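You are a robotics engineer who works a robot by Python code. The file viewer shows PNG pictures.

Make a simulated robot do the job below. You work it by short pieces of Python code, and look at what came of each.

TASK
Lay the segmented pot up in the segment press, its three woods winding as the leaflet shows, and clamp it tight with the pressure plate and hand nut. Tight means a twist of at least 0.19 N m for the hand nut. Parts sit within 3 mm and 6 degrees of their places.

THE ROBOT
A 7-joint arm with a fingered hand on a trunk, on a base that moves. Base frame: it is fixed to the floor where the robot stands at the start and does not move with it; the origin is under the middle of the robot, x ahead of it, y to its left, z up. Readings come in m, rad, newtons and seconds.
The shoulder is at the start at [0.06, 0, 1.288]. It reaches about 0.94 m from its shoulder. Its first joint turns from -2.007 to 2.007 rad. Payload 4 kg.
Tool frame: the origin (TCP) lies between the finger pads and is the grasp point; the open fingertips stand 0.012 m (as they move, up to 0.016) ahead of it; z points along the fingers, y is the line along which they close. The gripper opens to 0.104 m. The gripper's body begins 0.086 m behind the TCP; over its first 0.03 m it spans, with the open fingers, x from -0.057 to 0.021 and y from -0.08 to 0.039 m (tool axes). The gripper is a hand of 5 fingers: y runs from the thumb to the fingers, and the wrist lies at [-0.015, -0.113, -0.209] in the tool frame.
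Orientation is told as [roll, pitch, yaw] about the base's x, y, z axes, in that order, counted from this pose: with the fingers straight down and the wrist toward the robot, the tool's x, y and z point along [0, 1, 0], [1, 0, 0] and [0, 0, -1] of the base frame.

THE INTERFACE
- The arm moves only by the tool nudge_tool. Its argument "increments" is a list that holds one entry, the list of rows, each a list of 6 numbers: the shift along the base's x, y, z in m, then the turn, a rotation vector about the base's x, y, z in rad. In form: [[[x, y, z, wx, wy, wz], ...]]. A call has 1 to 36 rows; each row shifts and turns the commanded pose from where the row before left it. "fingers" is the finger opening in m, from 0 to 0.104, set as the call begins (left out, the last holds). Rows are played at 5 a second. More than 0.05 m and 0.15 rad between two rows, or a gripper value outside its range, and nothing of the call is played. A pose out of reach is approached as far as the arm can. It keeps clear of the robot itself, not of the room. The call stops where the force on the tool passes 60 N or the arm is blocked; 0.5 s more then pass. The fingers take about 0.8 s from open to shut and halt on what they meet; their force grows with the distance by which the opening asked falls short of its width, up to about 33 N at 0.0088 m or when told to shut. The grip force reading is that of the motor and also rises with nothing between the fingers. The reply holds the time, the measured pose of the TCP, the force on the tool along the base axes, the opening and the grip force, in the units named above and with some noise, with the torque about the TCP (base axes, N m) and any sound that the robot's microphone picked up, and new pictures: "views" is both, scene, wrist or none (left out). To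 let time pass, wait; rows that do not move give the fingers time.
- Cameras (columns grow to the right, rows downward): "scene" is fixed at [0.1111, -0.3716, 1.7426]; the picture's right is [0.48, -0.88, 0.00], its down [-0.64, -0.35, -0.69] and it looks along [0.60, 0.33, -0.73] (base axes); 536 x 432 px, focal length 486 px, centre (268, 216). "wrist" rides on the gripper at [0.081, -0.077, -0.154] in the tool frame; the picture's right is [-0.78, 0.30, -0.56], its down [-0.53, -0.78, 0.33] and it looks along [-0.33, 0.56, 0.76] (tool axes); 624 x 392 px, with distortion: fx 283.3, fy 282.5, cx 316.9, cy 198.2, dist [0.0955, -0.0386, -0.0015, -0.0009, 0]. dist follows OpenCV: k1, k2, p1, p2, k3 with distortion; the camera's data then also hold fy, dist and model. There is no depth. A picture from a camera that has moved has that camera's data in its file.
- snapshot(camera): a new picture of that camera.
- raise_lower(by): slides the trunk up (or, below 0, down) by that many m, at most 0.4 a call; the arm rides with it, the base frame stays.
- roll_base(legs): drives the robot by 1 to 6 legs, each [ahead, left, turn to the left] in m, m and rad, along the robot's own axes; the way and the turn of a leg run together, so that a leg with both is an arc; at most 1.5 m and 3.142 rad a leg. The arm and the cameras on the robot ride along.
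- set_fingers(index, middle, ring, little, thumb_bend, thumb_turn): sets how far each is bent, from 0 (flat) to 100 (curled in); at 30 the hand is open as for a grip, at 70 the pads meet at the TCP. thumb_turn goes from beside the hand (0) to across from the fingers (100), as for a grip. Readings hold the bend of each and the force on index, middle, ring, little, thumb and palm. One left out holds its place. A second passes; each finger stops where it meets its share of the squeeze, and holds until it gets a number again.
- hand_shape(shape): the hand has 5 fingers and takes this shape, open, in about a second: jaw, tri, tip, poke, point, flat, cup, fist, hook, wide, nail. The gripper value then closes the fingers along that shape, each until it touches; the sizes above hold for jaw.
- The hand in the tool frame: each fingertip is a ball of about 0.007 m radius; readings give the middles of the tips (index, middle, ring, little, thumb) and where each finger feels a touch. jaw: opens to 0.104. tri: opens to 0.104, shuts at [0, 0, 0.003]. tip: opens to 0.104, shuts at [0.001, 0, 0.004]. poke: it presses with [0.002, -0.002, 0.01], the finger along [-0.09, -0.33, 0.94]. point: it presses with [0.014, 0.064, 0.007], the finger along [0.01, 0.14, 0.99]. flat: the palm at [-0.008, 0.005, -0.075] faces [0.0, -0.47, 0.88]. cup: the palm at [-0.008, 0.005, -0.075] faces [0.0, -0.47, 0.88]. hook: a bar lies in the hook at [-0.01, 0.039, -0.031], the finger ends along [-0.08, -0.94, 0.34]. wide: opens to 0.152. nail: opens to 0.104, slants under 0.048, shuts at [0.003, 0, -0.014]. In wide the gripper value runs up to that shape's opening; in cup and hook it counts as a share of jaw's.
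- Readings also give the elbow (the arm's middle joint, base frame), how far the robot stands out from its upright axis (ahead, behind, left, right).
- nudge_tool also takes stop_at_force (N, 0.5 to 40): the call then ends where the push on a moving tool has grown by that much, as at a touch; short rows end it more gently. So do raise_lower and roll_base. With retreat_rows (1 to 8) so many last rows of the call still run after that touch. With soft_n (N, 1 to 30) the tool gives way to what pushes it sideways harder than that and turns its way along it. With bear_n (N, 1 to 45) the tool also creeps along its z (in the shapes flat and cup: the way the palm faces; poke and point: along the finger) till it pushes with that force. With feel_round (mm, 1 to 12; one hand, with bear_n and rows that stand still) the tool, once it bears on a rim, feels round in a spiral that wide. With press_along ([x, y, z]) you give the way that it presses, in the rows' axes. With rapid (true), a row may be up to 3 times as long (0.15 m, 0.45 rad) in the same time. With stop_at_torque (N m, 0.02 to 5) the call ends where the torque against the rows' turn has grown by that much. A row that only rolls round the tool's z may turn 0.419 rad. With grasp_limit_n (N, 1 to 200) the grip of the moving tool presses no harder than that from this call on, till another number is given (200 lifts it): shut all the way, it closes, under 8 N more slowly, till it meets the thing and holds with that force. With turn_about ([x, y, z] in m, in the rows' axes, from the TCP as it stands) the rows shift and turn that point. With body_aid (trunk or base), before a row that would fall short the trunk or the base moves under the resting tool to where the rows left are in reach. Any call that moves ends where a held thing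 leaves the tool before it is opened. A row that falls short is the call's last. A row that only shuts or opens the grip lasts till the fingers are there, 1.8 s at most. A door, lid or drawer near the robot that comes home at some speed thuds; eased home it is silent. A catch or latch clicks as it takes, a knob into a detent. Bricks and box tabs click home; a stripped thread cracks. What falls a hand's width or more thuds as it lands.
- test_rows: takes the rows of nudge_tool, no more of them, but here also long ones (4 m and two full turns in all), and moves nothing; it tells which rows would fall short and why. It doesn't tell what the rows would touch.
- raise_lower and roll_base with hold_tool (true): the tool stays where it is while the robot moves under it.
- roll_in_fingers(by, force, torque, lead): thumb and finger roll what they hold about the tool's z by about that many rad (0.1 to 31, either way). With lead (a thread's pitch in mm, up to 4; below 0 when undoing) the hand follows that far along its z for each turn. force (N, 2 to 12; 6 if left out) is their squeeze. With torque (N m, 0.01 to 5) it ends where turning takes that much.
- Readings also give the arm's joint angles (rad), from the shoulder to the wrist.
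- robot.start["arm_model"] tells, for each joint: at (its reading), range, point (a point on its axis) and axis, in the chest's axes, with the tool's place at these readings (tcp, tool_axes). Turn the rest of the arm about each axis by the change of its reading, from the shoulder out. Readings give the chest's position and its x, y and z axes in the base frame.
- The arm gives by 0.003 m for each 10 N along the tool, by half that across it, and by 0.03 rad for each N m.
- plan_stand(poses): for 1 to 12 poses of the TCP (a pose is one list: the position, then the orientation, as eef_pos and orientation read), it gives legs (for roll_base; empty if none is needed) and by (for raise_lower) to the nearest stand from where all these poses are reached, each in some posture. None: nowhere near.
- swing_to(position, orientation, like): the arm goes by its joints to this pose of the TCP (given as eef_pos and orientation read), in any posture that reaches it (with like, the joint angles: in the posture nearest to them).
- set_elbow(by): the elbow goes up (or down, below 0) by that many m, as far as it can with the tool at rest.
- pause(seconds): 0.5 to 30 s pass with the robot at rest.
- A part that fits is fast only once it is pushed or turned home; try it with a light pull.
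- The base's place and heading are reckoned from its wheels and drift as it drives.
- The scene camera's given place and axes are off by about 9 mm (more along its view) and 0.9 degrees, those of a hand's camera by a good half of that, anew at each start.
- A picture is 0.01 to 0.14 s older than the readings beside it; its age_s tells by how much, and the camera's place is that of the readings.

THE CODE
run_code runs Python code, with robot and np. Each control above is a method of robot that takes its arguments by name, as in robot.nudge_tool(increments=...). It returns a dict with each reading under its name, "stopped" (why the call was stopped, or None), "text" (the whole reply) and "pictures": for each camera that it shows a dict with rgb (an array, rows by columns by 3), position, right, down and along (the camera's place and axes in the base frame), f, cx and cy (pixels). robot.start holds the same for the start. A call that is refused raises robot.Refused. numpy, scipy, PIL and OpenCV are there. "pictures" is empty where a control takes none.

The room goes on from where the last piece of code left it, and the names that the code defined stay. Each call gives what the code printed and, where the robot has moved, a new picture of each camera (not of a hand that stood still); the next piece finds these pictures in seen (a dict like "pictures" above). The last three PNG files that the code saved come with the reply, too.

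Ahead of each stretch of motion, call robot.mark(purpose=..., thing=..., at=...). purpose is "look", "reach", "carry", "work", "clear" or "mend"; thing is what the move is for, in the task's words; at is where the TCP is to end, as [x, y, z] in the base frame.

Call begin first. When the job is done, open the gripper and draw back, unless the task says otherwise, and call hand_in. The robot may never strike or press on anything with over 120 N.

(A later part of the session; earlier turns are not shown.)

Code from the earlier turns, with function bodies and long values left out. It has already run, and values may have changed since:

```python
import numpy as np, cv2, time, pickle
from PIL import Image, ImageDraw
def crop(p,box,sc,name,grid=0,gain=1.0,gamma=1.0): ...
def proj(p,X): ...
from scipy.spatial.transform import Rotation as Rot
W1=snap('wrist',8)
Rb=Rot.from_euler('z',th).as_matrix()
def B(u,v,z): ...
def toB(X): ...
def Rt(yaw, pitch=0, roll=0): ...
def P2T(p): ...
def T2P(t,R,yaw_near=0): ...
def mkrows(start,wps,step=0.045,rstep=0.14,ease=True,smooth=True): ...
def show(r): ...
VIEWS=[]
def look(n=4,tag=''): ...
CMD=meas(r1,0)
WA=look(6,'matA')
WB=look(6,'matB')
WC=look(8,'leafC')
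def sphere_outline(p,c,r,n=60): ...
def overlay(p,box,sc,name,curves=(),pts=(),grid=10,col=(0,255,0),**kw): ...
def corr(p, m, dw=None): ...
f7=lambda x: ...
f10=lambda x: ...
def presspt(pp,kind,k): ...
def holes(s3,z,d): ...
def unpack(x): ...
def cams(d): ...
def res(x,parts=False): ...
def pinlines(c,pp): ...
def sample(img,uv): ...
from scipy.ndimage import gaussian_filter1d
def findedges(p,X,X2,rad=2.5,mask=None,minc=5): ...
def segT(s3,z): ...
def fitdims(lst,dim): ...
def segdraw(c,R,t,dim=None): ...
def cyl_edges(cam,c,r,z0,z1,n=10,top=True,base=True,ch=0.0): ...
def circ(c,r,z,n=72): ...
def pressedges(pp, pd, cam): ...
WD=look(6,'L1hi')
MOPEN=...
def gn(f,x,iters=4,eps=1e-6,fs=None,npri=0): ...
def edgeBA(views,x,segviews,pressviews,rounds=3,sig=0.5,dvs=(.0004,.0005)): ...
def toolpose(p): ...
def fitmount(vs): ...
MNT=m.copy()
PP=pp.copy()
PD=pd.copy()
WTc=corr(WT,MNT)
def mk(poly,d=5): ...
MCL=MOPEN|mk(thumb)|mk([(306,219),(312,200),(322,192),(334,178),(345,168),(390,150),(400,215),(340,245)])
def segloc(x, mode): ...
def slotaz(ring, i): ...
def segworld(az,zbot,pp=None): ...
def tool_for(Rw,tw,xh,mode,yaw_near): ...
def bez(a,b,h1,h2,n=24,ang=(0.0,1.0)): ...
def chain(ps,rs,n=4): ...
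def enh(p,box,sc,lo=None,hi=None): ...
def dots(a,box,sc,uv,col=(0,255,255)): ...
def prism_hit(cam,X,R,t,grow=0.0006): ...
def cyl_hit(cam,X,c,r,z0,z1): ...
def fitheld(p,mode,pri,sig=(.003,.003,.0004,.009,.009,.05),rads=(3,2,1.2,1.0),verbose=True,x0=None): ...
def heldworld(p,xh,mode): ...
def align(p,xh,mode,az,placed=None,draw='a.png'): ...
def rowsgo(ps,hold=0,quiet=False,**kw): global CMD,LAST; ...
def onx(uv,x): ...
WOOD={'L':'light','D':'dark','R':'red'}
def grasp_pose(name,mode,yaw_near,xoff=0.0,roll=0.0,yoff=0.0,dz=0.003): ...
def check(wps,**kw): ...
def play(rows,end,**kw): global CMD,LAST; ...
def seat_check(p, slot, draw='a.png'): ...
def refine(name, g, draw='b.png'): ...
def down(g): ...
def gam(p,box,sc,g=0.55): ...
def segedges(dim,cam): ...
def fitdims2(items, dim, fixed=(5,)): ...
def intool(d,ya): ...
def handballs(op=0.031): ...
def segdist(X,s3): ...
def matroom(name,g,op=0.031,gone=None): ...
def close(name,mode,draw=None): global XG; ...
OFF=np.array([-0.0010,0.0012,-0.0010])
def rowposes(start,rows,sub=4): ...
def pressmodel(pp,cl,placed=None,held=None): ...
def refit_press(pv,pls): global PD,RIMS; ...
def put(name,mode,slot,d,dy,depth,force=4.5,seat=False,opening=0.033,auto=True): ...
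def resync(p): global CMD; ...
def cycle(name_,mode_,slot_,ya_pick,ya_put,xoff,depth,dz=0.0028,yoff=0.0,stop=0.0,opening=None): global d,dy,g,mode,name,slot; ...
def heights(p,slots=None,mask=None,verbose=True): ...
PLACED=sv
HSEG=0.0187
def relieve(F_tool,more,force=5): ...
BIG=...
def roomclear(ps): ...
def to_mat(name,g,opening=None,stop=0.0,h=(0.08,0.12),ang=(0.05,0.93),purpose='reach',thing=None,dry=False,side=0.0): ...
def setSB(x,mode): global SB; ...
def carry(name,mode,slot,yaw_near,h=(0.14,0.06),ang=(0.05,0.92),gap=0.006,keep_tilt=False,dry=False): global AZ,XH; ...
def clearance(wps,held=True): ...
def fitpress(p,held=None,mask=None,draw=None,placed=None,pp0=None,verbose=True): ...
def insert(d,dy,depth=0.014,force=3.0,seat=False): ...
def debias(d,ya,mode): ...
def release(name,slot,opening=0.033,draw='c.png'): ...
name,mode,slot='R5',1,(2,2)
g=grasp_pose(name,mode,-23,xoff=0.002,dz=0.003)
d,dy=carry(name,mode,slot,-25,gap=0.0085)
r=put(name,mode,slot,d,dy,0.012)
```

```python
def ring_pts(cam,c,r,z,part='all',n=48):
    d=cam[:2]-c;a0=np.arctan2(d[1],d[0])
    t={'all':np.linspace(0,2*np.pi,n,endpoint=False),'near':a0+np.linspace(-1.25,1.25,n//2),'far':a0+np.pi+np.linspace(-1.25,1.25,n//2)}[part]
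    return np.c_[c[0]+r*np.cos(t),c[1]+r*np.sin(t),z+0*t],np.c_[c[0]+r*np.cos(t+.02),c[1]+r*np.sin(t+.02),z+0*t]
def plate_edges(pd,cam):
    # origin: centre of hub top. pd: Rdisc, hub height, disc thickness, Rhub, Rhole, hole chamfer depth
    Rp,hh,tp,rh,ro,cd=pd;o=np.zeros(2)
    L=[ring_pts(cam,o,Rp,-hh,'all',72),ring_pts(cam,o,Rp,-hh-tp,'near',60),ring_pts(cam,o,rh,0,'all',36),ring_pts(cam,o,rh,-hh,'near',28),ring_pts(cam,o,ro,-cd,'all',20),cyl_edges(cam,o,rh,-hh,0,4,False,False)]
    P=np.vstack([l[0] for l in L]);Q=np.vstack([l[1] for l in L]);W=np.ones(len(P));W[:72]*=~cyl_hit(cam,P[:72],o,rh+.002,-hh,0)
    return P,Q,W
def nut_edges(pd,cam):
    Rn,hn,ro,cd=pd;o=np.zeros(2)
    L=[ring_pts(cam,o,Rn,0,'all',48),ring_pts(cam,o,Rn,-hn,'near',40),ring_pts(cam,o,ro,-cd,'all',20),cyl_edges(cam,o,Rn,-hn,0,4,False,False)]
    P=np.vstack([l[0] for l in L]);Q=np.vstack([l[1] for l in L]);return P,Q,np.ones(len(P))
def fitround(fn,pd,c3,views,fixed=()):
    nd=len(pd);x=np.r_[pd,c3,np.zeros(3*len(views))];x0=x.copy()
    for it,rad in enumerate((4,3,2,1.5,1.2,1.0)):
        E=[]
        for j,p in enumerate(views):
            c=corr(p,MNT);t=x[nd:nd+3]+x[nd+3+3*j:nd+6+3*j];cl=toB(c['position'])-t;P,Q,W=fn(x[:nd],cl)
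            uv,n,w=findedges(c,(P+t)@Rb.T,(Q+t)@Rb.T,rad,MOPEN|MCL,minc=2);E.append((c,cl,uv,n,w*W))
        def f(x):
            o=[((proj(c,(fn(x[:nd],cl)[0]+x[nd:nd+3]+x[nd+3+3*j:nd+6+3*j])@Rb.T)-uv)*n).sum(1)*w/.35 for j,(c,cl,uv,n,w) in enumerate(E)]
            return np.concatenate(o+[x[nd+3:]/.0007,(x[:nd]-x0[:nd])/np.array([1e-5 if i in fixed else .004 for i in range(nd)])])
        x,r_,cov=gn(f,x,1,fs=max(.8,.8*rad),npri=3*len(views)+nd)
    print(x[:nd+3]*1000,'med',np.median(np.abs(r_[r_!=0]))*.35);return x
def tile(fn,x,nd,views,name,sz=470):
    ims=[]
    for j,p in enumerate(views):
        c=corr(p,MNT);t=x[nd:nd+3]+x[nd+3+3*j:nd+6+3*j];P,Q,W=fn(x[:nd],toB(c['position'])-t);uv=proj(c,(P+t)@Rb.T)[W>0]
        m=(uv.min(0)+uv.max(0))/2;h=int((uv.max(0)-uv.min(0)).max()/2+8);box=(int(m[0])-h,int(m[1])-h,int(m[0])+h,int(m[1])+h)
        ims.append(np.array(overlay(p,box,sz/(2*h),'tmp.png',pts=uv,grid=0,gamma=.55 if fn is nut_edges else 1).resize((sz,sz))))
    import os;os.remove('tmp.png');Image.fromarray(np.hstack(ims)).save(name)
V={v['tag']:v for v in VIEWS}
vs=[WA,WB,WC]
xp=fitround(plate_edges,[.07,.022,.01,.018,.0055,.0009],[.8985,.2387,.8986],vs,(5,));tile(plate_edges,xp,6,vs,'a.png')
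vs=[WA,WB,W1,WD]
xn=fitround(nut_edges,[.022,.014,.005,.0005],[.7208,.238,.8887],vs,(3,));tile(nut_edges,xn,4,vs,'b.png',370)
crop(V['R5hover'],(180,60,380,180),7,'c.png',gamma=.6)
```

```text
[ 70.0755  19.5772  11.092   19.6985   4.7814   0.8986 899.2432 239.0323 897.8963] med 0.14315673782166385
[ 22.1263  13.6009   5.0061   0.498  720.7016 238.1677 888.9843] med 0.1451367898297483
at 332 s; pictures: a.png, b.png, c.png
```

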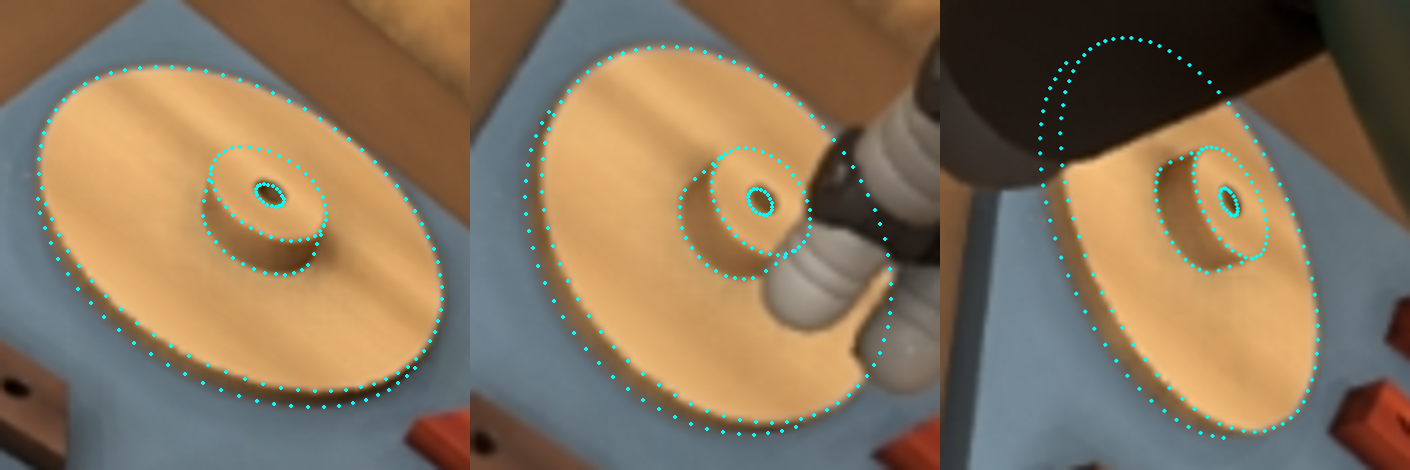

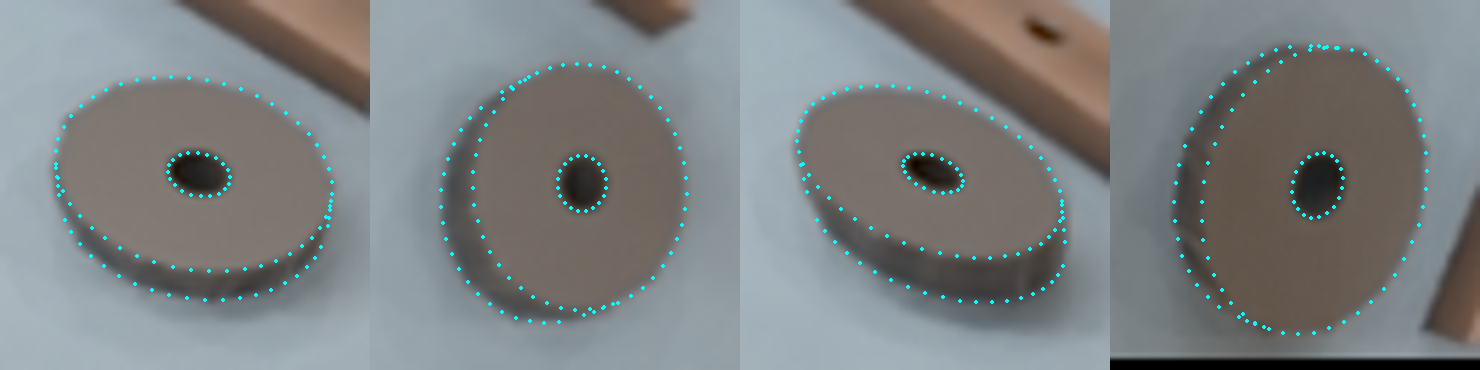

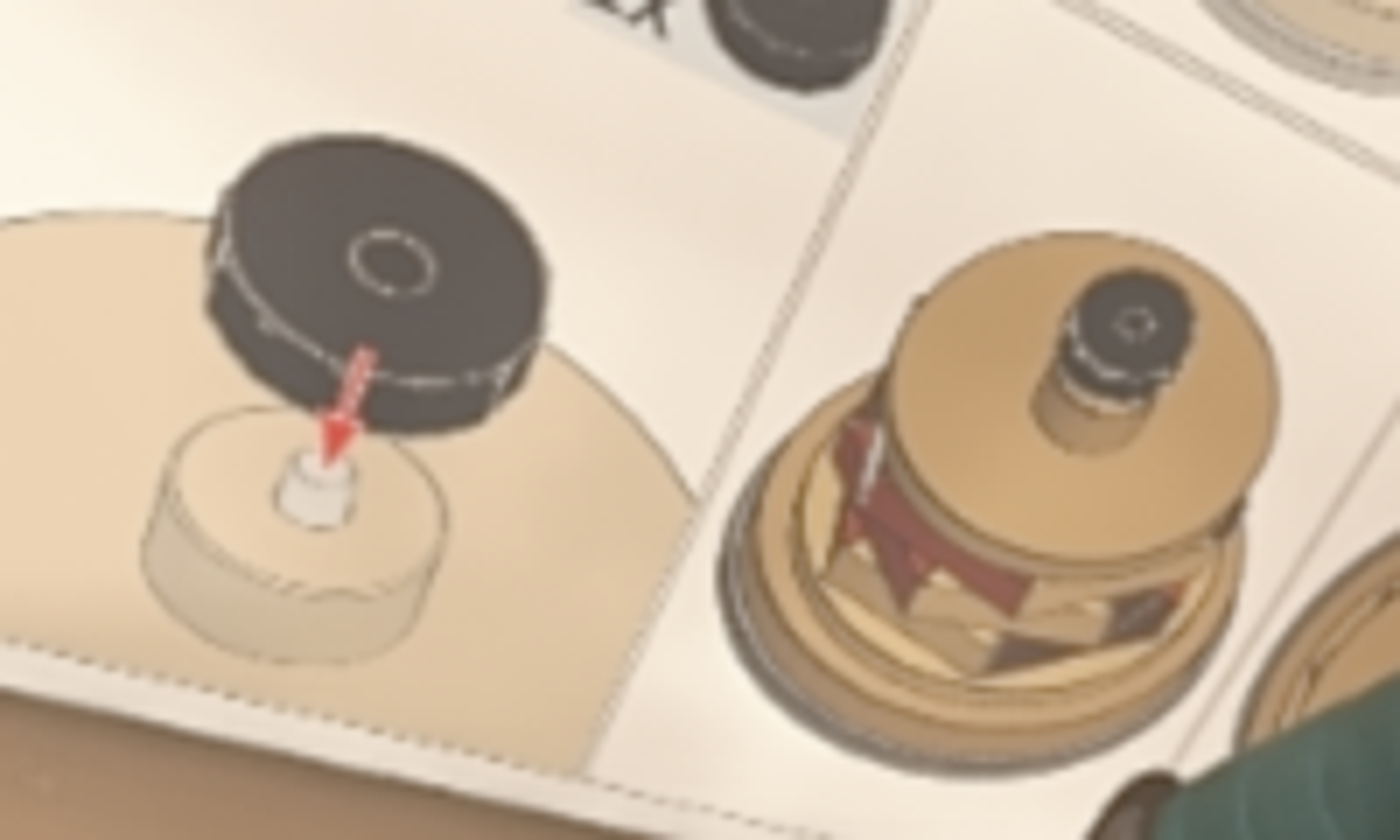

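```python
PLD=np.array([.0701,.0197,.0118,.0197,.0050,.0009]);PLC=xp[6:9].copy();NTD=xn[:4].copy();NTC=xn[4:7].copy()
g=np.r_[PLC-[0,0,0.0045]-OFF-[0,0,0.0005],10,0,0]
r=to_mat('P',g,stop=0.07,thing='pressure plate',h=(0.06,0.05))
p=look(5,'platepre');c=corr(p,MNT);x=PLC.copy()
for rad in(4,3,2,1.2):
    cl=toB(c['position'])-x;P,Q,W=plate_edges(PLD,cl);uv,n,w=findedges(c,(P+x)@Rb.T,(Q+x)@Rb.T,rad,MOPEN|MCL,minc=2);w=w*W
    x,r_,cov=gn(lambda x:np.r_[((proj(c,(P+x)@Rb.T)-uv)*n).sum(1)*w/.35,(x-PLC)/[.003,.003,.001]],x,2,fs=rad*.8,npri=3)
dd=(x-PLC)-(T2P(*toolpose(p),CMD[3])[:3]-CMD[:3]-OFF);print(dd*1000);assert np.abs(dd).max()<0.004
g[:3]+=dd
r=rowsgo([g+[0,0,z,0,0,0] for z in(.062,.048,.032,.018,.009,.003,0)],fingers=0.052)
r=rowsgo([CMD],fingers=0.0,grasp_limit_n=14,hold=1)
pg=look(6,'plategrasp');print(r['fingertips'])
crop(pg,(150,100,450,392),3.5,'a.png',20)
```

```text
t 336.1 stop: None | pose [ 0.8979  0.2394  0.9658 10.0355 -0.0573  0.2292] | F [-0.3, -0.5, -0.7] T [-0.02, -0.05, -0.03] | w 0.032 gf 0.1 ff [0.0, 0.0, 0.1, 0.0, 0.0, 0.1] | q [0.209, 0.963, 0.349, 1.264, -0.356, 0.325, 0.019]
    ["joints allow a turn about the tool's z of: [1.92, -1.396]"]
[-0.1594 -0.586  -1.9927]
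t 337.8 stop: None | pose [ 0.8965  0.2388  0.8928  9.9209 -0.1146  0.2292] | F [0.7, -0.2, -0.9] T [0.02, -0.02, 0.01] | w 0.0502 gf 0.0 ff [0.0, 0.1, 0.0, 0.1, 0.0, 0.0] | q [0.176, 1.093, 0.293, 1.248, -0.367, 0.202, 0.03]
    ["joints allow a turn about the tool's z of: [1.92, -1.396]"]
t 339.6 stop: None | pose [ 0.8968  0.2388  0.8928  9.9209 -0.0573  0.2292] | F [0.2, 0.2, 0.4] T [-0.02, -0.05, -0.01] | w 0.0314 gf 14.0 ff [7.3, 7.2, 0.0, 0.0, 12.9, 0.0] | q [0.178, 1.093, 0.293, 1.25, -0.367, 0.201, 0.03]
    ['mean force: [0.15, -0.02, 0.11]', 'touch: [[0.0061, 0.0186, 0.0043], [-0.0072, 0.0199, 0.0038], -, -, [0.001, -0.0191, 0.0033]]', "joints allow a turn about the tool's z of: [1.92, -1.396]"]
[[0.008, 0.0231, 0.0043], [-0.0089, 0.0233, 0.0039], [-0.0249, -0.0066, -0.0633], [-0.0369, -0.0067, -0.0683], [-0.0002, -0.0242, 0.003]]
at 340 s; pictures: scene, wrist, a.png
```

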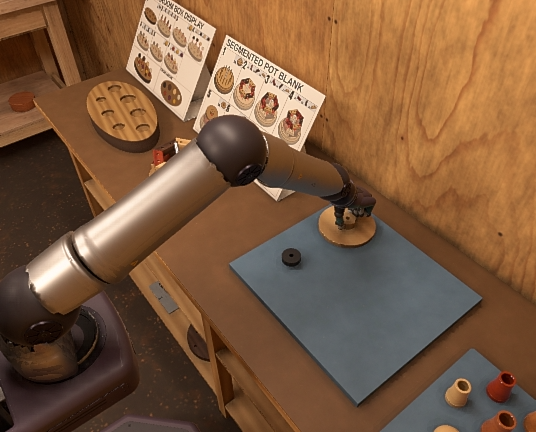

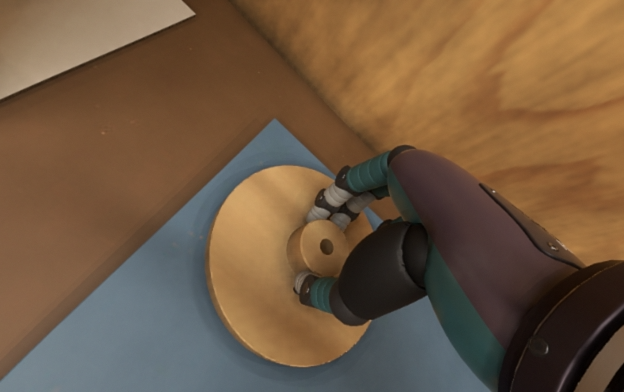

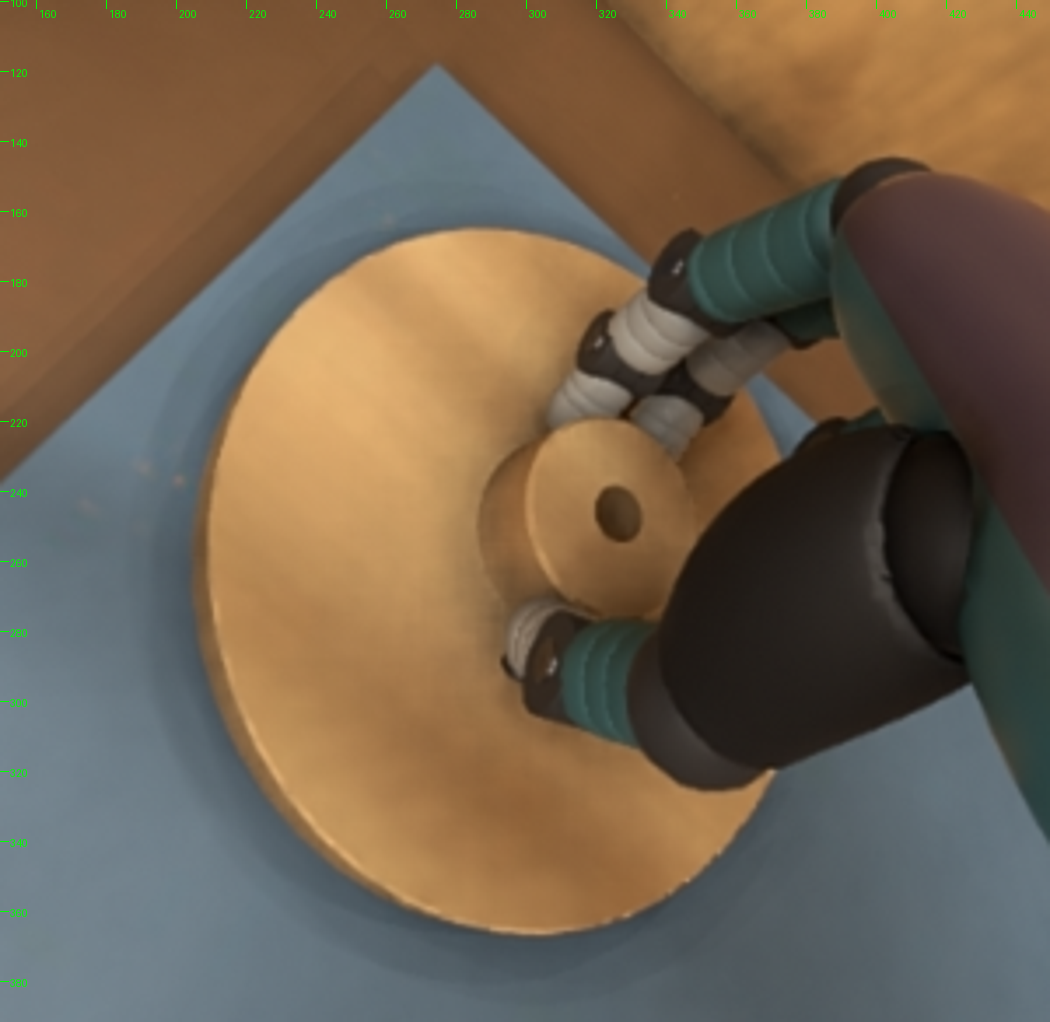

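```python
RN=np.diag([1.,-1,-1])
def rloc(x): return Rot.from_rotvec([x[3],x[4],0]).as_matrix()@RN,x[:3]
def fit_held_round(p,fn,pd,pri,sig,mask,free=(),rads=(4,3,2,1.2,1.0),draw=None,gamma=1):
    c=dict(WTc,rgb=p['rgb']);pd=np.array(pd,float);free=list(free);x=np.r_[pri,pd[free]];x0=x.copy();sg=np.r_[sig,[.003]*len(free)]
    def geo(x,cl):
        q=pd.copy();q[free]=x[5:];return fn(q,cl)
    for rad in rads:
        R,t=rloc(x);cl=R.T@(c['position']-t);P,Q,W=geo(x,cl);uv,n,w=findedges(c,P@R.T+t,Q@R.T+t,rad,mask,minc=1.5);w=w*W
        def f(x):
            R,t=rloc(x);return np.r_[((proj(c,geo(x,cl)[0]@R.T+t)-uv)*n).sum(1)*w/.35,(x-x0)/sg]
        x,r_,cov=gn(f,x,2,fs=max(.8,rad*.8),npri=len(x))
    R,t=rloc(x);p['hpts']=proj(c,geo(x,cl)[0]@R.T+t)[w>0];e=np.abs(r_[:-len(x)][w>0])*.35/w[w>0]
    print('held',x[:3]*1000,np.degrees(x[3:5]),x[5:]*1000,'sd',np.sqrt(np.diag(cov))[:3]*1000,np.degrees(np.sqrt(np.diag(cov))[3:5]),'n',(w>0).sum(),'med %.2f in %.2f'%(np.median(e),(e<.5).mean()))
    if draw:
        lo=np.maximum(p['hpts'].min(0)-12,0).astype(int);hi=np.minimum(p['hpts'].max(0)+12,[624,392]).astype(int);overlay(p,(lo[0],lo[1],hi[0],hi[1]),900/(hi-lo).max(),draw,pts=p['hpts'],grid=0,gamma=gamma)
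    return x
MPL=mk([(293,288),(297,273),(306,269),(318,275),(337,276),(342,258),(352,244),(372,230),(350,218),(344,230),(326,219),(306,222),(312,198),(334,176),(345,163),(400,142),(624,250),(624,392),(495,392),(425,300),(370,322),(350,327),(330,314),(300,305)],5)
xq=fit_held_round(pg,plate_edges,PLD,[-.0005,0,-.0055,0,0],[.003,.003,.001,.01,.01],MPL,free=(1,2,3,4),rads=(5,4,3,2,1.2,1),draw='a.png')
```

```text
held [-1.523   0.7665 -7.8312] [ 0.2077 -0.0238] [21.6689  0.1874 19.6377  5.4993] sd [0.061  0.0553 0.1357] [0.1499 0.1671] n 121 med 0.09 in 0.96
at 340 s; pictures: a.png
```

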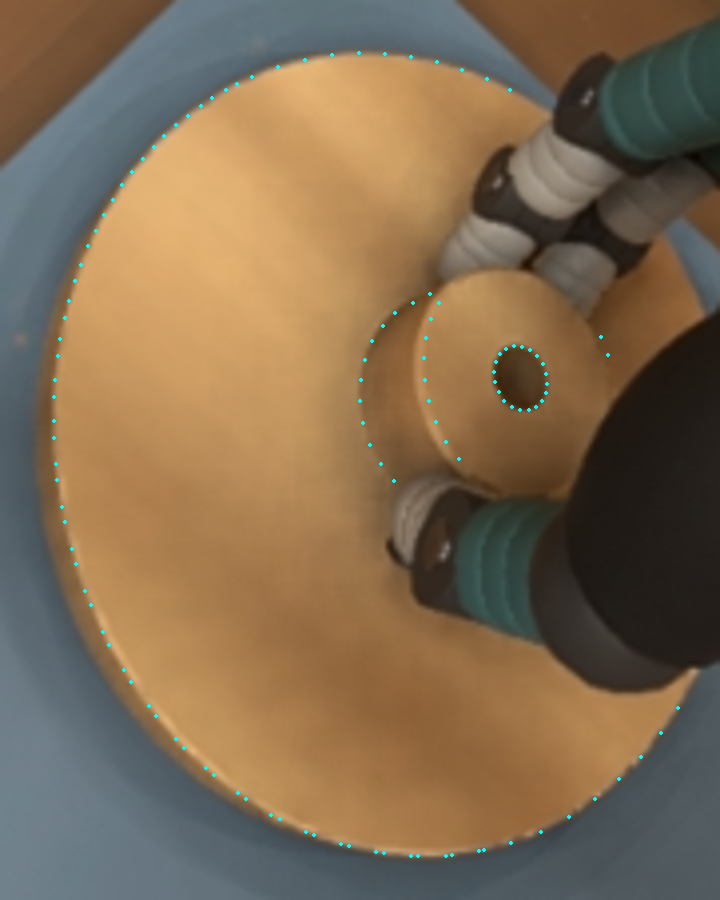

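```python
MPL=mk([(293,288),(297,273),(306,269),(318,275),(337,276),(342,258),(352,244),(372,230),(350,218),(344,222),(326,212),(308,214),(312,198),(334,176),(345,163),(400,142),(624,250),(624,392),(495,392),(425,300),(370,322),(350,327),(330,314),(300,305)],3)
PLD=np.array([.0701,.0200,.0115,.0197,.0055,.0])
xq=fit_held_round(pg,plate_edges,PLD,[-.0008,0.0005,-.0062,0,0],[.003,.003,.001,.01,.01],MPL,free=(1,2,3,4),rads=(1.6,1.4,1.2,1),draw='a.png')
```

```text
held [-1.5306  0.6837 -5.8165] [ 0.035  -0.1483] [19.5864 10.0616 19.8999  5.0721] sd [0.068  0.0565 0.1501] [0.1326 0.1689] n 129 med 0.15 in 0.84
at 340 s; pictures: a.png
```

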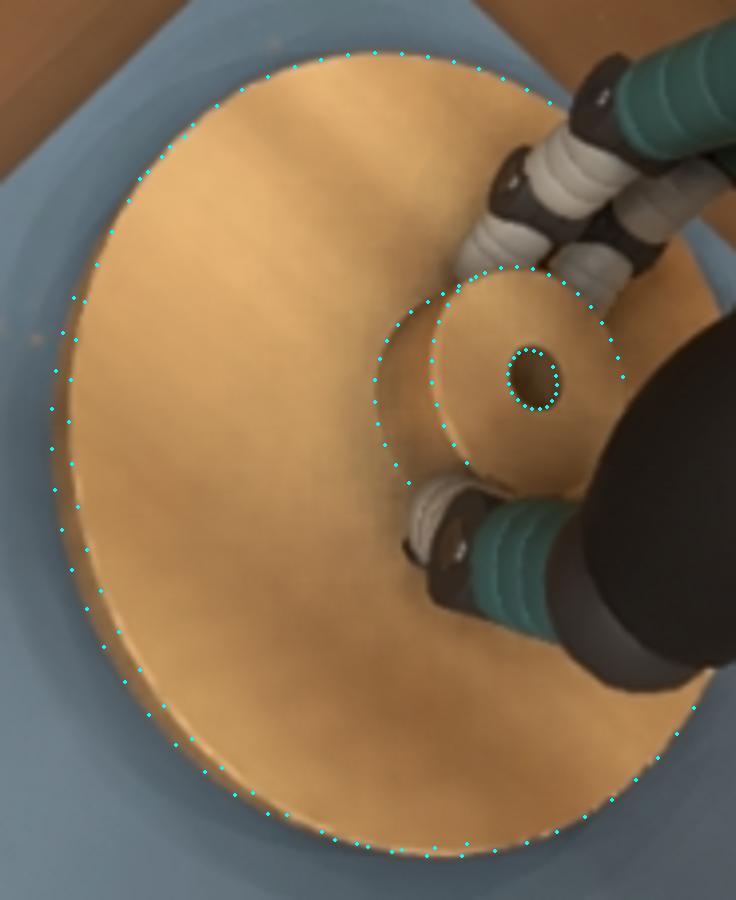

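```python
PLD=np.array([.0701,.0196,.0101,.0198,.0055,-.0007]);PLH=0.0312
xq=fit_held_round(pg,plate_edges,PLD,xq[:5],[.003,.003,.001,.01,.01],MPL,rads=(1.6,1.2,1))
ZR=PP[2]+PD[2]
def round_target(x,hb,gap,ya):
    R=Rt(ya);Rl,tl=rloc(x);tb=tl+Rl@[0,0,-hb]
    return np.r_[toB(B(PP[0],PP[1],ZR+gap)-R@tb)-OFF-[0,.0005,.0005],ya,0,0]
tg=round_target(xq,PLH,0.0065,25);print(tg)
a0=CMD+[0,0,.025,0,0,0];pre=tg+[0,0,.012,0,0,0]
wp=[a0]+bez(a0,pre,0.11,0.05)
for w_ in wp[1:]:
    s_=(w_[1]-a0[1])/(pre[1]-a0[1]);w_[0]-=0.07*np.sin(np.pi*s_**0.8)
rows=mkrows(CMD,wp)[0]+[[0,0,-.008,0,0,0],[0,0,-.004,0,0,0]]
ps=rowposes(CMD,rows)
BIG0=BIG.copy();BIG=np.vstack([BIG0]+[[.07*np.cos(t),.07*np.sin(t),.02,.006] for t in np.linspace(0,2*np.pi,24)]);print('room',roomclear(ps));BIG=BIG0
for p_ in ps[::6]: print(p_[:3],'dist to axis %.3f'%np.hypot(*(p_[:2]-PP[:2])),'bottom over rod %.3f'%(p_[2]-.0255-ZR))
print(robot.test_rows(increments=[rows])['text'])
```

```text
held [-1.4784  0.7118 -5.9223] [ 0.0891 -0.2087] [] sd [0.059  0.0527 0.1078] [0.1252 0.156 ] n 130 med 0.16 in 0.91
[ 0.6757  0.6589  1.0169 25.      0.      0.    ]
room [0.0652 0.0994]
[0.9    0.2373 0.8984] dist to axis 0.478 bottom over rod -0.112
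[0.8834 0.2481 0.9425] dist to axis 0.461 bottom over rod -0.068
[0.8414 0.2824 0.9757] dist to axis 0.412 bottom over rod -0.034
[0.7986 0.3258 0.9976] dist to axis 0.355 bottom over rod -0.013
[0.7603 0.375  1.0149] dist to axis 0.297 bottom over rod 0.005
[0.7287 0.4298 1.0289] dist to axis 0.236 bottom over rod 0.019
[0.7054 0.4892 1.0397] dist to axis 0.173 bottom over rod 0.030
[0.6903 0.5519 1.0464] dist to axis 0.108 bottom over rod 0.036
[0.6808 0.6158 1.0458] dist to axis 0.044 bottom over rod 0.036
[0.6761 0.656  1.0318] dist to axis 0.003 bottom over rod 0.022
[0.6757 0.6589 1.0199] dist to axis 0.001 bottom over rod 0.010
every row is in reach
fingertips at the last pose, as now bent (base frame): [[0.903, 0.346, 1.014], [0.904, 0.328, 1.014], [0.874, 0.311, 1.081], [0.874, 0.3, 1.085], [0.856, 0.336, 1.015]]
at 340 s; pictures: scene, wrist
```

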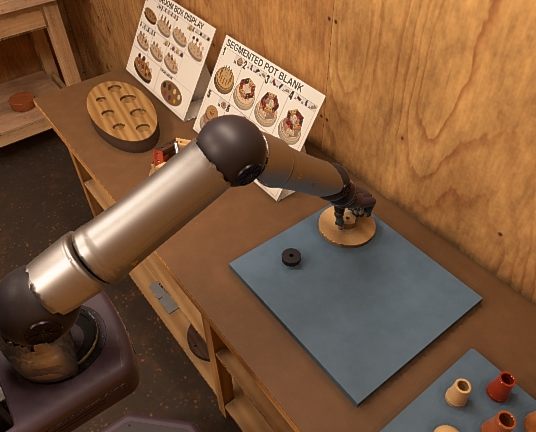

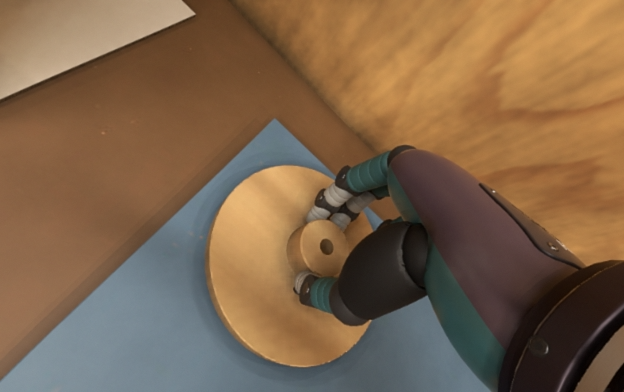

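```python
robot.mark(purpose='carry',thing='pressure plate',at=[float(x) for x in B(tg[0],tg[1],PP[2]+3*HSEG+0.0255)])
r=play(rows,tg);p=look(8,'platehover')
def align_round(p,x,hb,fn,pd,mask,draw='a.png',extra=None):
    t,R=toolpose(p);Rl,tl=rloc(x);Rw=R@Rl;tw=t+R@tl
    P,_,_=fn(pd,Rl.T@(WTc['position']-tl));hull=cv2.convexHull(proj(WTc,P@Rl.T+tl).astype(np.float32))[:,0]
    xp_=fitpress(p,mask=mask|MCL|mk(hull,7))
    c0=np.r_[PP[:2],PP[2]+0.05];Rp=Rot.from_rotvec(xp_[3:]).as_matrix();top=Rp@(np.r_[PP[:2],ZR]-c0)+c0+xp_[:3]
    d=top-toB(tw+Rw@[0,0,-hb]);print('need',d*1000,'tilt',np.degrees(np.cross(toB(Rw[:,2]),Rp[:,2]))[:2])
    if draw:
        allp=np.vstack([p['ppts'],p['hpts']]);lo=np.maximum(allp.min(0)-6,0).astype(int);hi=np.minimum(allp.max(0)+6,[624,392]).astype(int)
        overlay(p,(lo[0],lo[1],hi[0],hi[1]),min(5.0,1000/(hi-lo).max()),draw,pts=allp,grid=0,gamma=.85)
    return d
xq2=fit_held_round(p,plate_edges,PLD,xq,[.003,.003,.001,.03,.03],MPL,rads=(3,2,1.6,1.2,1))
d=align_round(p,xq2,PLH,plate_edges,PLD,MPL)
```

```text
t 344.0 stop: None | pose [ 0.6717  0.6584  1.0192 25.1043  0.0573  0.    ] | F [0.3, 0.1, -2.0] T [0.02, -0.02, 0.01] | w 0.0311 gf 14.1 ff [7.7, 7.2, 0.0, 0.1, 13.1, 0.0] | q [-0.93, 0.74, -0.143, 1.457, -0.407, 0.372, 0.744]
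    ['touch: [[0.0069, 0.0193, 0.0037], [-0.0068, 0.0197, 0.0035], -, -, [0.0003, -0.0189, 0.0029]]', "joints allow a turn about the tool's z of: [1.745, -2.269]"]
held [-1.2291  0.6964 -6.0374] [ 0.3251 -1.4614] [] sd [0.0606 0.0562 0.1153] [0.1429 0.1536] n 133 med 0.22 in 0.90
press [-0.1388 -0.741   0.1918] [-0.0069 -0.0074  0.0836] sd [0.0823 0.0964 0.412 ] n 237 med 0.31 in 0.67
need [ 1.2699  1.3798 -8.4705] tilt [1.4186 0.3567]
at 344 s; pictures: scene, wrist, a.png
```

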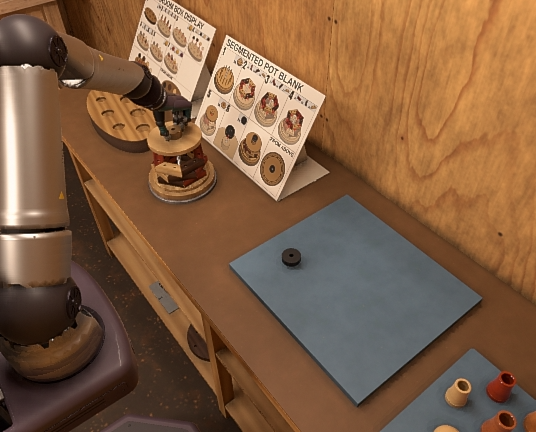

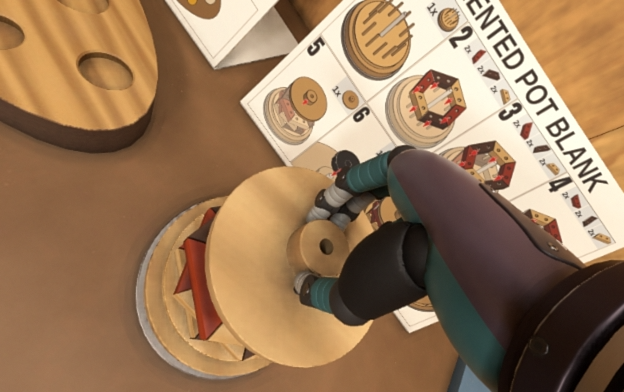

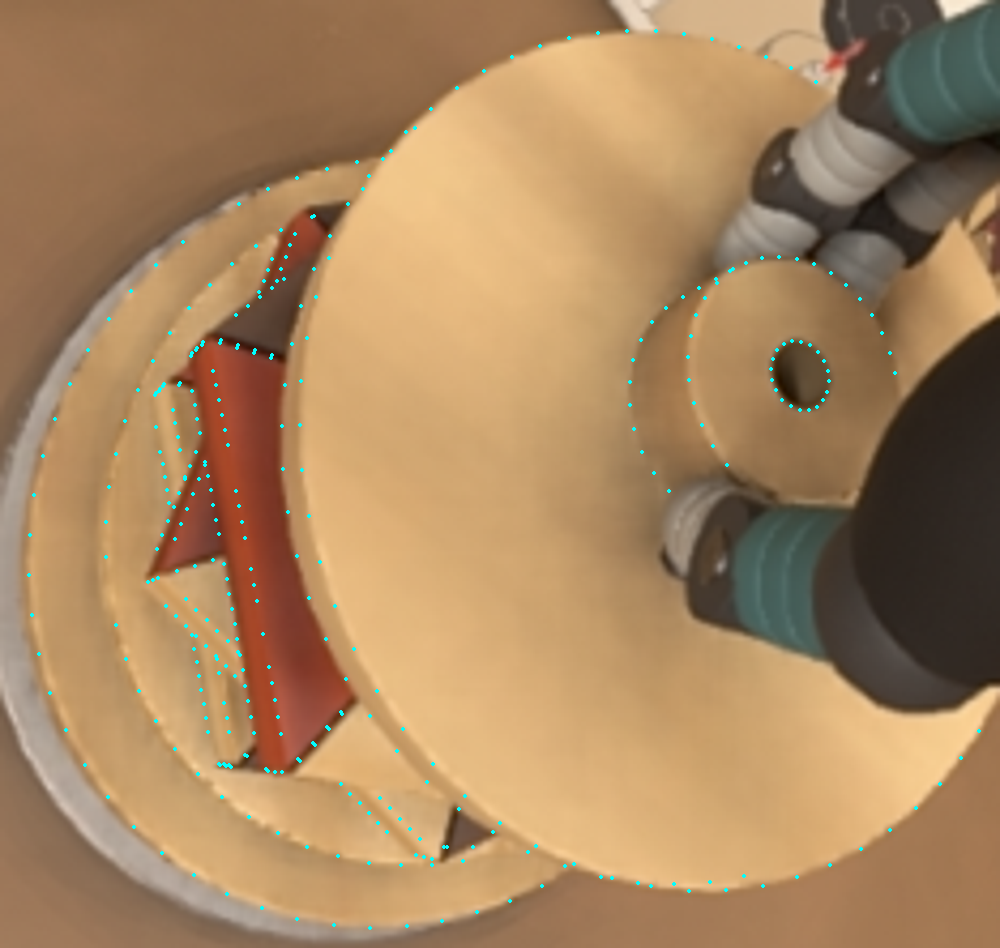

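```python
def corrected(d,tilt,x,hb,fac=0.85,bias=0.0003):
    t,R=P2T(CMD);Rl,tl=rloc(x);tb=tl+Rl@[0,0,-hb];Rn=Rot.from_rotvec(Rb@np.radians([tilt[0],tilt[1],0])).as_matrix()@R
    a=np.radians(CMD[3]);e=(d+bias*(np.array([np.sin(a),-np.cos(a),0])+np.array([np.cos(a),np.sin(a),0])))*[fac,fac,0]
    return T2P(t+R@tb+Rb@e-Rn@tb,Rn,CMD[3])
b0=corrected(d,(1.3,0.33),xq2,PLH);print(b0-CMD)
gap=-d[2];zs=[0.002,0.0045,gap-0.002];z=zs[-1]
while z<gap+0.004: z+=0.0013;zs.append(z)
while z<gap+0.036: z+=0.0035;zs.append(z)
while z<gap+0.0412: z=min(z+0.0013,gap+0.0412);zs.append(z)
r=rowsgo([b0-[0,0,z,0,0,0] for z in zs],hold=2,stop_at_force=6)
p=look(6,'plateins')
if r['stopped']:resync(p)
xq3=fit_held_round(p,plate_edges,PLD,xq2,[.003,.003,.001,.03,.03],MPL,rads=(3,2,1.6,1.2,1))
d2=align_round(p,xq3,PLH,plate_edges,PLD,MPL)
```

```text
[ 0.0016  0.0005  0.     -0.0029  0.2503  1.3177]
t 348.8 stop: None | pose [ 0.6746  0.6591  0.9697 25.1043  0.3438  1.3751] | F [-0.6, -0.2, 0.7] T [0.0, -0.07, 0.05] | w 0.0304 gf 13.6 ff [8.0, 7.1, 0.0, 0.0, 12.9, 0.0] | q [-0.948, 0.833, -0.182, 1.473, -0.403, 0.251, 0.787]
    ['mean force: [-0.01, 0.29, 0.07]', 'touch: [[0.0075, 0.0183, 0.0043], [-0.0073, 0.0192, 0.0035], -, -, [0.0003, -0.0191, 0.0027]]', "joints allow a turn about the tool's z of: [1.92, -2.269]"]
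held [-1.6499  0.4088 -5.5209] [ 0.3731 -1.3555] [] sd [0.0605 0.0568 0.1107] [0.1329 0.1426] n 124 med 0.17 in 0.85
press [ 0.8836 -0.1546 -1.5379] [-0.0001 -0.0123  0.069 ] sd [0.0792 0.0936 0.3554] n 165 med 0.32 in 0.66
need [-0.0928  0.0073 41.1969] tilt [0.0051 0.0339]
at 349 s; pictures: scene, wrist, a.png
```

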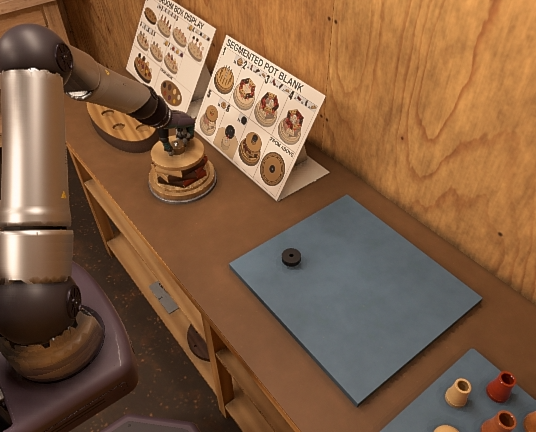

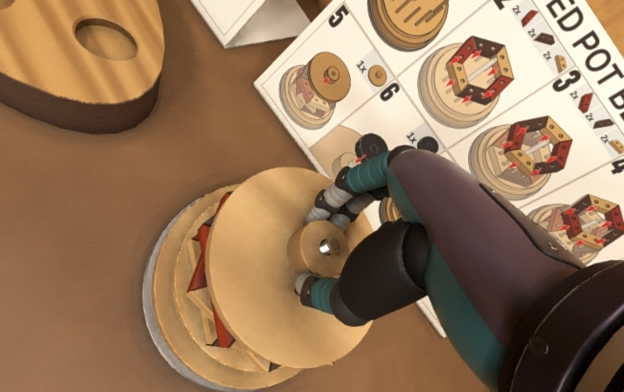

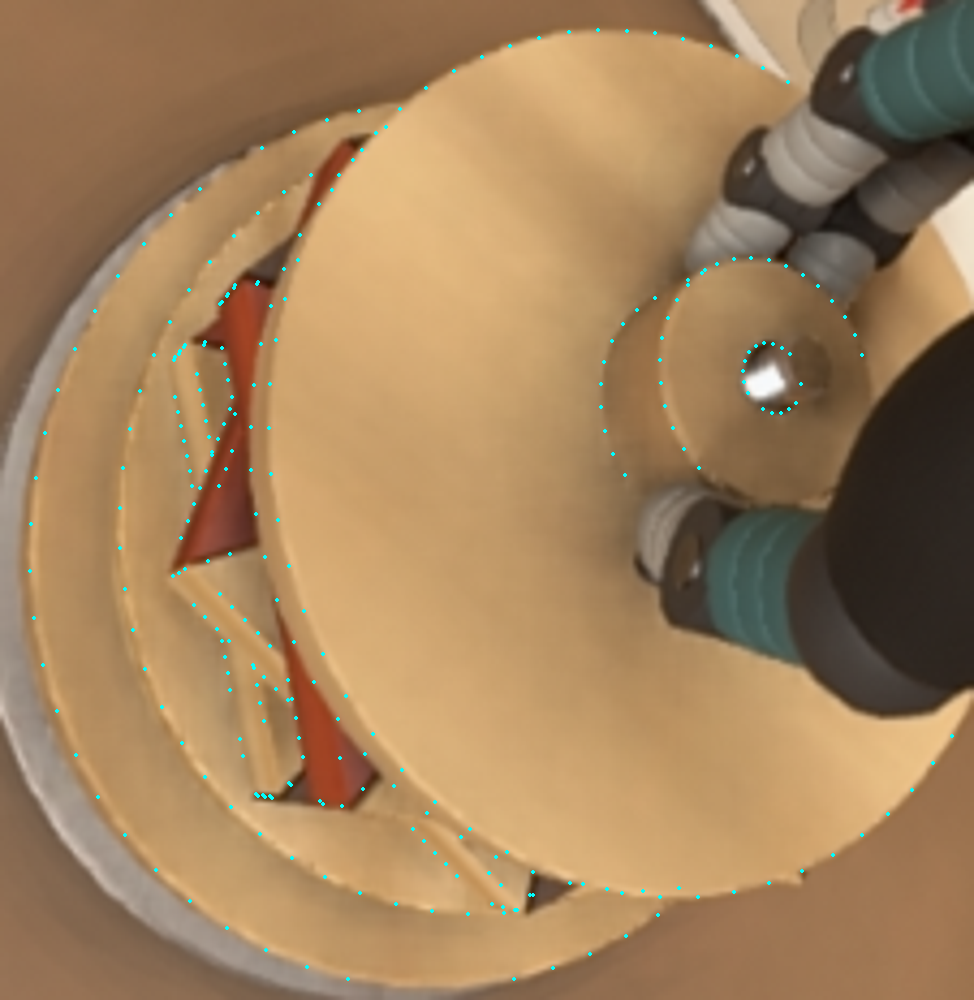

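```python
robot.mark(purpose='clear',thing='pressure plate',at=[float(x) for x in B(*(CMD[:3]+[0,0,.04]))])
r=rowsgo([CMD,CMD],fingers=0.058);p=look(5,'platerel');prel=p
HB=handballs(0.058)
g=np.r_[NTC-[0,0,0.0035]-OFF-[0,0,0.0005],25,0,0]
first=CMD+[0,0,.035,0,0,0];pre=g+[0,0,.035,0,0,0]
wp=[first]+bez(first,pre,0.04,0.09);rows=mkrows(CMD,wp)[0]
print(roomclear(rowposes(CMD,rows)),[round(p_[2],3) for p_ in rowposes(CMD,rows) if 0.02<np.hypot(*(p_[:2]-PP[:2]))<0.15])
robot.mark(purpose='reach',thing='hand nut',at=[float(x) for x in B(*g[:3])])
r=play(rows,pre);pn=look(6,'nutpre')
for tag in('hover1','ins1','L4hover','L4ins','R5hover','R5rel','R6hover','L2hover'):
    q=V[tag] if tag in V else [v for v in VIEWS if v['tag']==tag][0];c=corr(q,MNT);x=q['pfit'];cl=toB(c['position']);cc=PP[:2]+x[:2];dv_=cl[:2]-cc;a0=np.arctan2(dv_[1],dv_[0])
    zs=np.arange(.045,.093,.0001);sp=0
    for da in(-.6,-.3,0,.3,.6):
        P=np.c_[np.tile(cc+.005*np.array([np.cos(a0+da),np.sin(a0+da)]),(len(zs),1)),PP[2]+x[2]+zs];s_=sample(q['rgb'].astype(np.float32),proj(c,P@Rb.T)[:,None])[:,0].mean(1)
        s_=s_-gaussian_filter1d(s_,30);sp=sp+np.abs(np.fft.rfft(s_*np.hanning(len(s_)),8192))**2
    f=np.fft.rfftfreq(8192,.1);k=(f>.12)&(f<1.2);print(tag,'period mm',round(1/f[k][sp[k].argmax()],2))
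crop(pn,(220,180,380,330),5,'a.png',gamma=.5)
```

```text
t 351.1 stop: None | pose [ 0.6733  0.6582  0.9687 25.2189  0.2865  1.2032] | F [-1.7, -0.8, 2.4] T [-0.01, -0.09, 0.0] | w 0.0577 gf 0.1 ff [0.0, 2.1, 0.0, 0.1, 0.0, 0.1] | q [-0.949, 0.833, -0.183, 1.473, -0.403, 0.25, 0.787]
    ['mean force: [0.03, 0.04, 1.1]', 'touch: [-, [-0.013, 0.0353, 0.0115], -, -, -]', "joints allow a turn about the tool's z of: [1.92, -2.269]"]
[0.1461 0.2838] [np.float64(1.011), np.float64(1.016), np.float64(1.017), np.float64(1.018), np.float64(1.019), np.float64(1.019), np.float64(1.019), np.float64(1.019), np.float64(1.019), np.float64(1.018), np.float64(1.018), np.float64(1.017)]
t 354.8 stop: None | pose [ 0.7164  0.2385  0.9225 25.2762  0.3438  0.1146] | F [1.0, 0.2, 0.6] T [-0.01, 0.0, 0.03] | w 0.0577 gf 0.0 ff [0.0, 0.0, 0.0, 0.1, 0.1, 0.1] | q [0.51, 0.792, 0.527, 1.922, -0.592, -0.042, -0.077]
    ["joints allow a turn about the tool's z of: [3.84, -3.316]"]
hover1 period mm 8.19
ins1 period mm 5.94
L4hover period mm 4.38
L4ins period mm 3.64
R5hover period mm 4.14
R5rel period mm 7.0
R6hover period mm 8.27
L2hover period mm 6.5
at 355 s; pictures: scene, wrist, a.png
```

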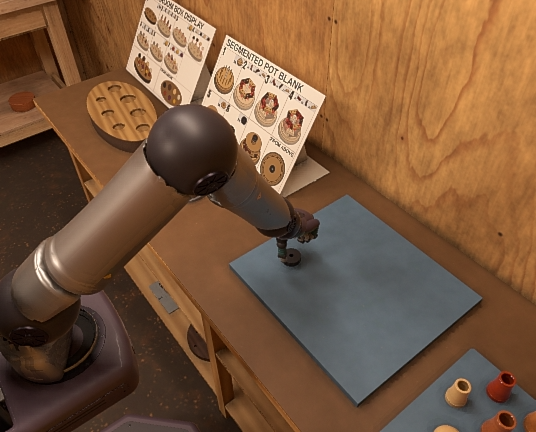

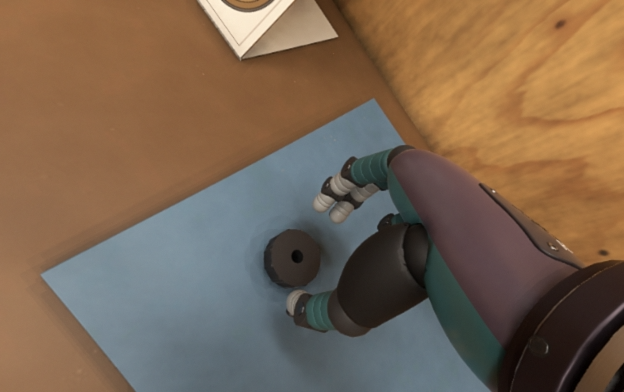

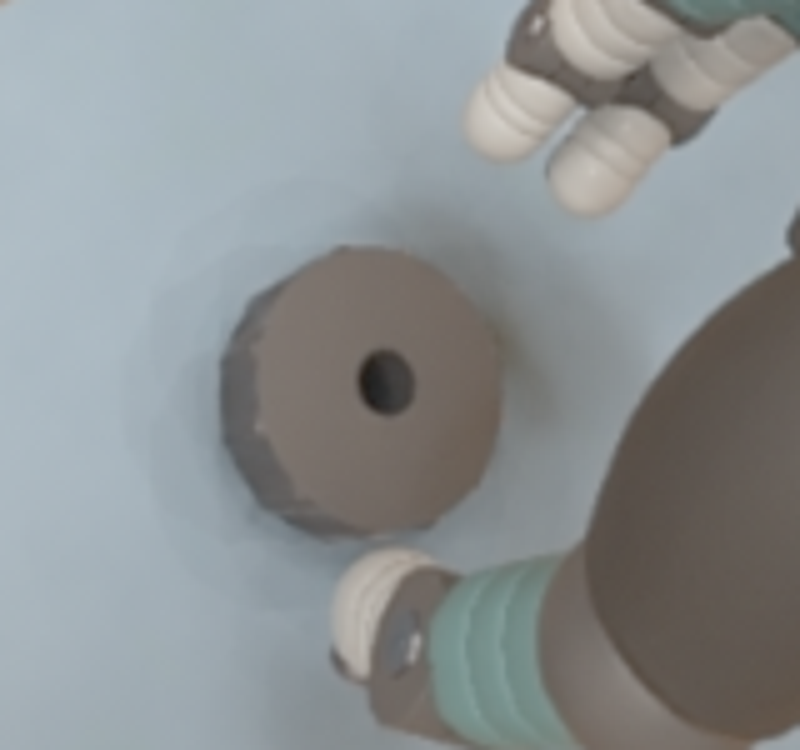

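```python
import inspect
print(CMD, g)
crop(pn,(0,0,624,392),2,'a.png',grid=50)
```

```text
[ 0.7217  0.237   0.921  25.      0.      0.    ] [ 0.7217  0.237   0.886  25.      0.      0.    ]
(p, X, X2, rad=2.5, mask=None, minc=5)
at 355 s; pictures: a.png
```

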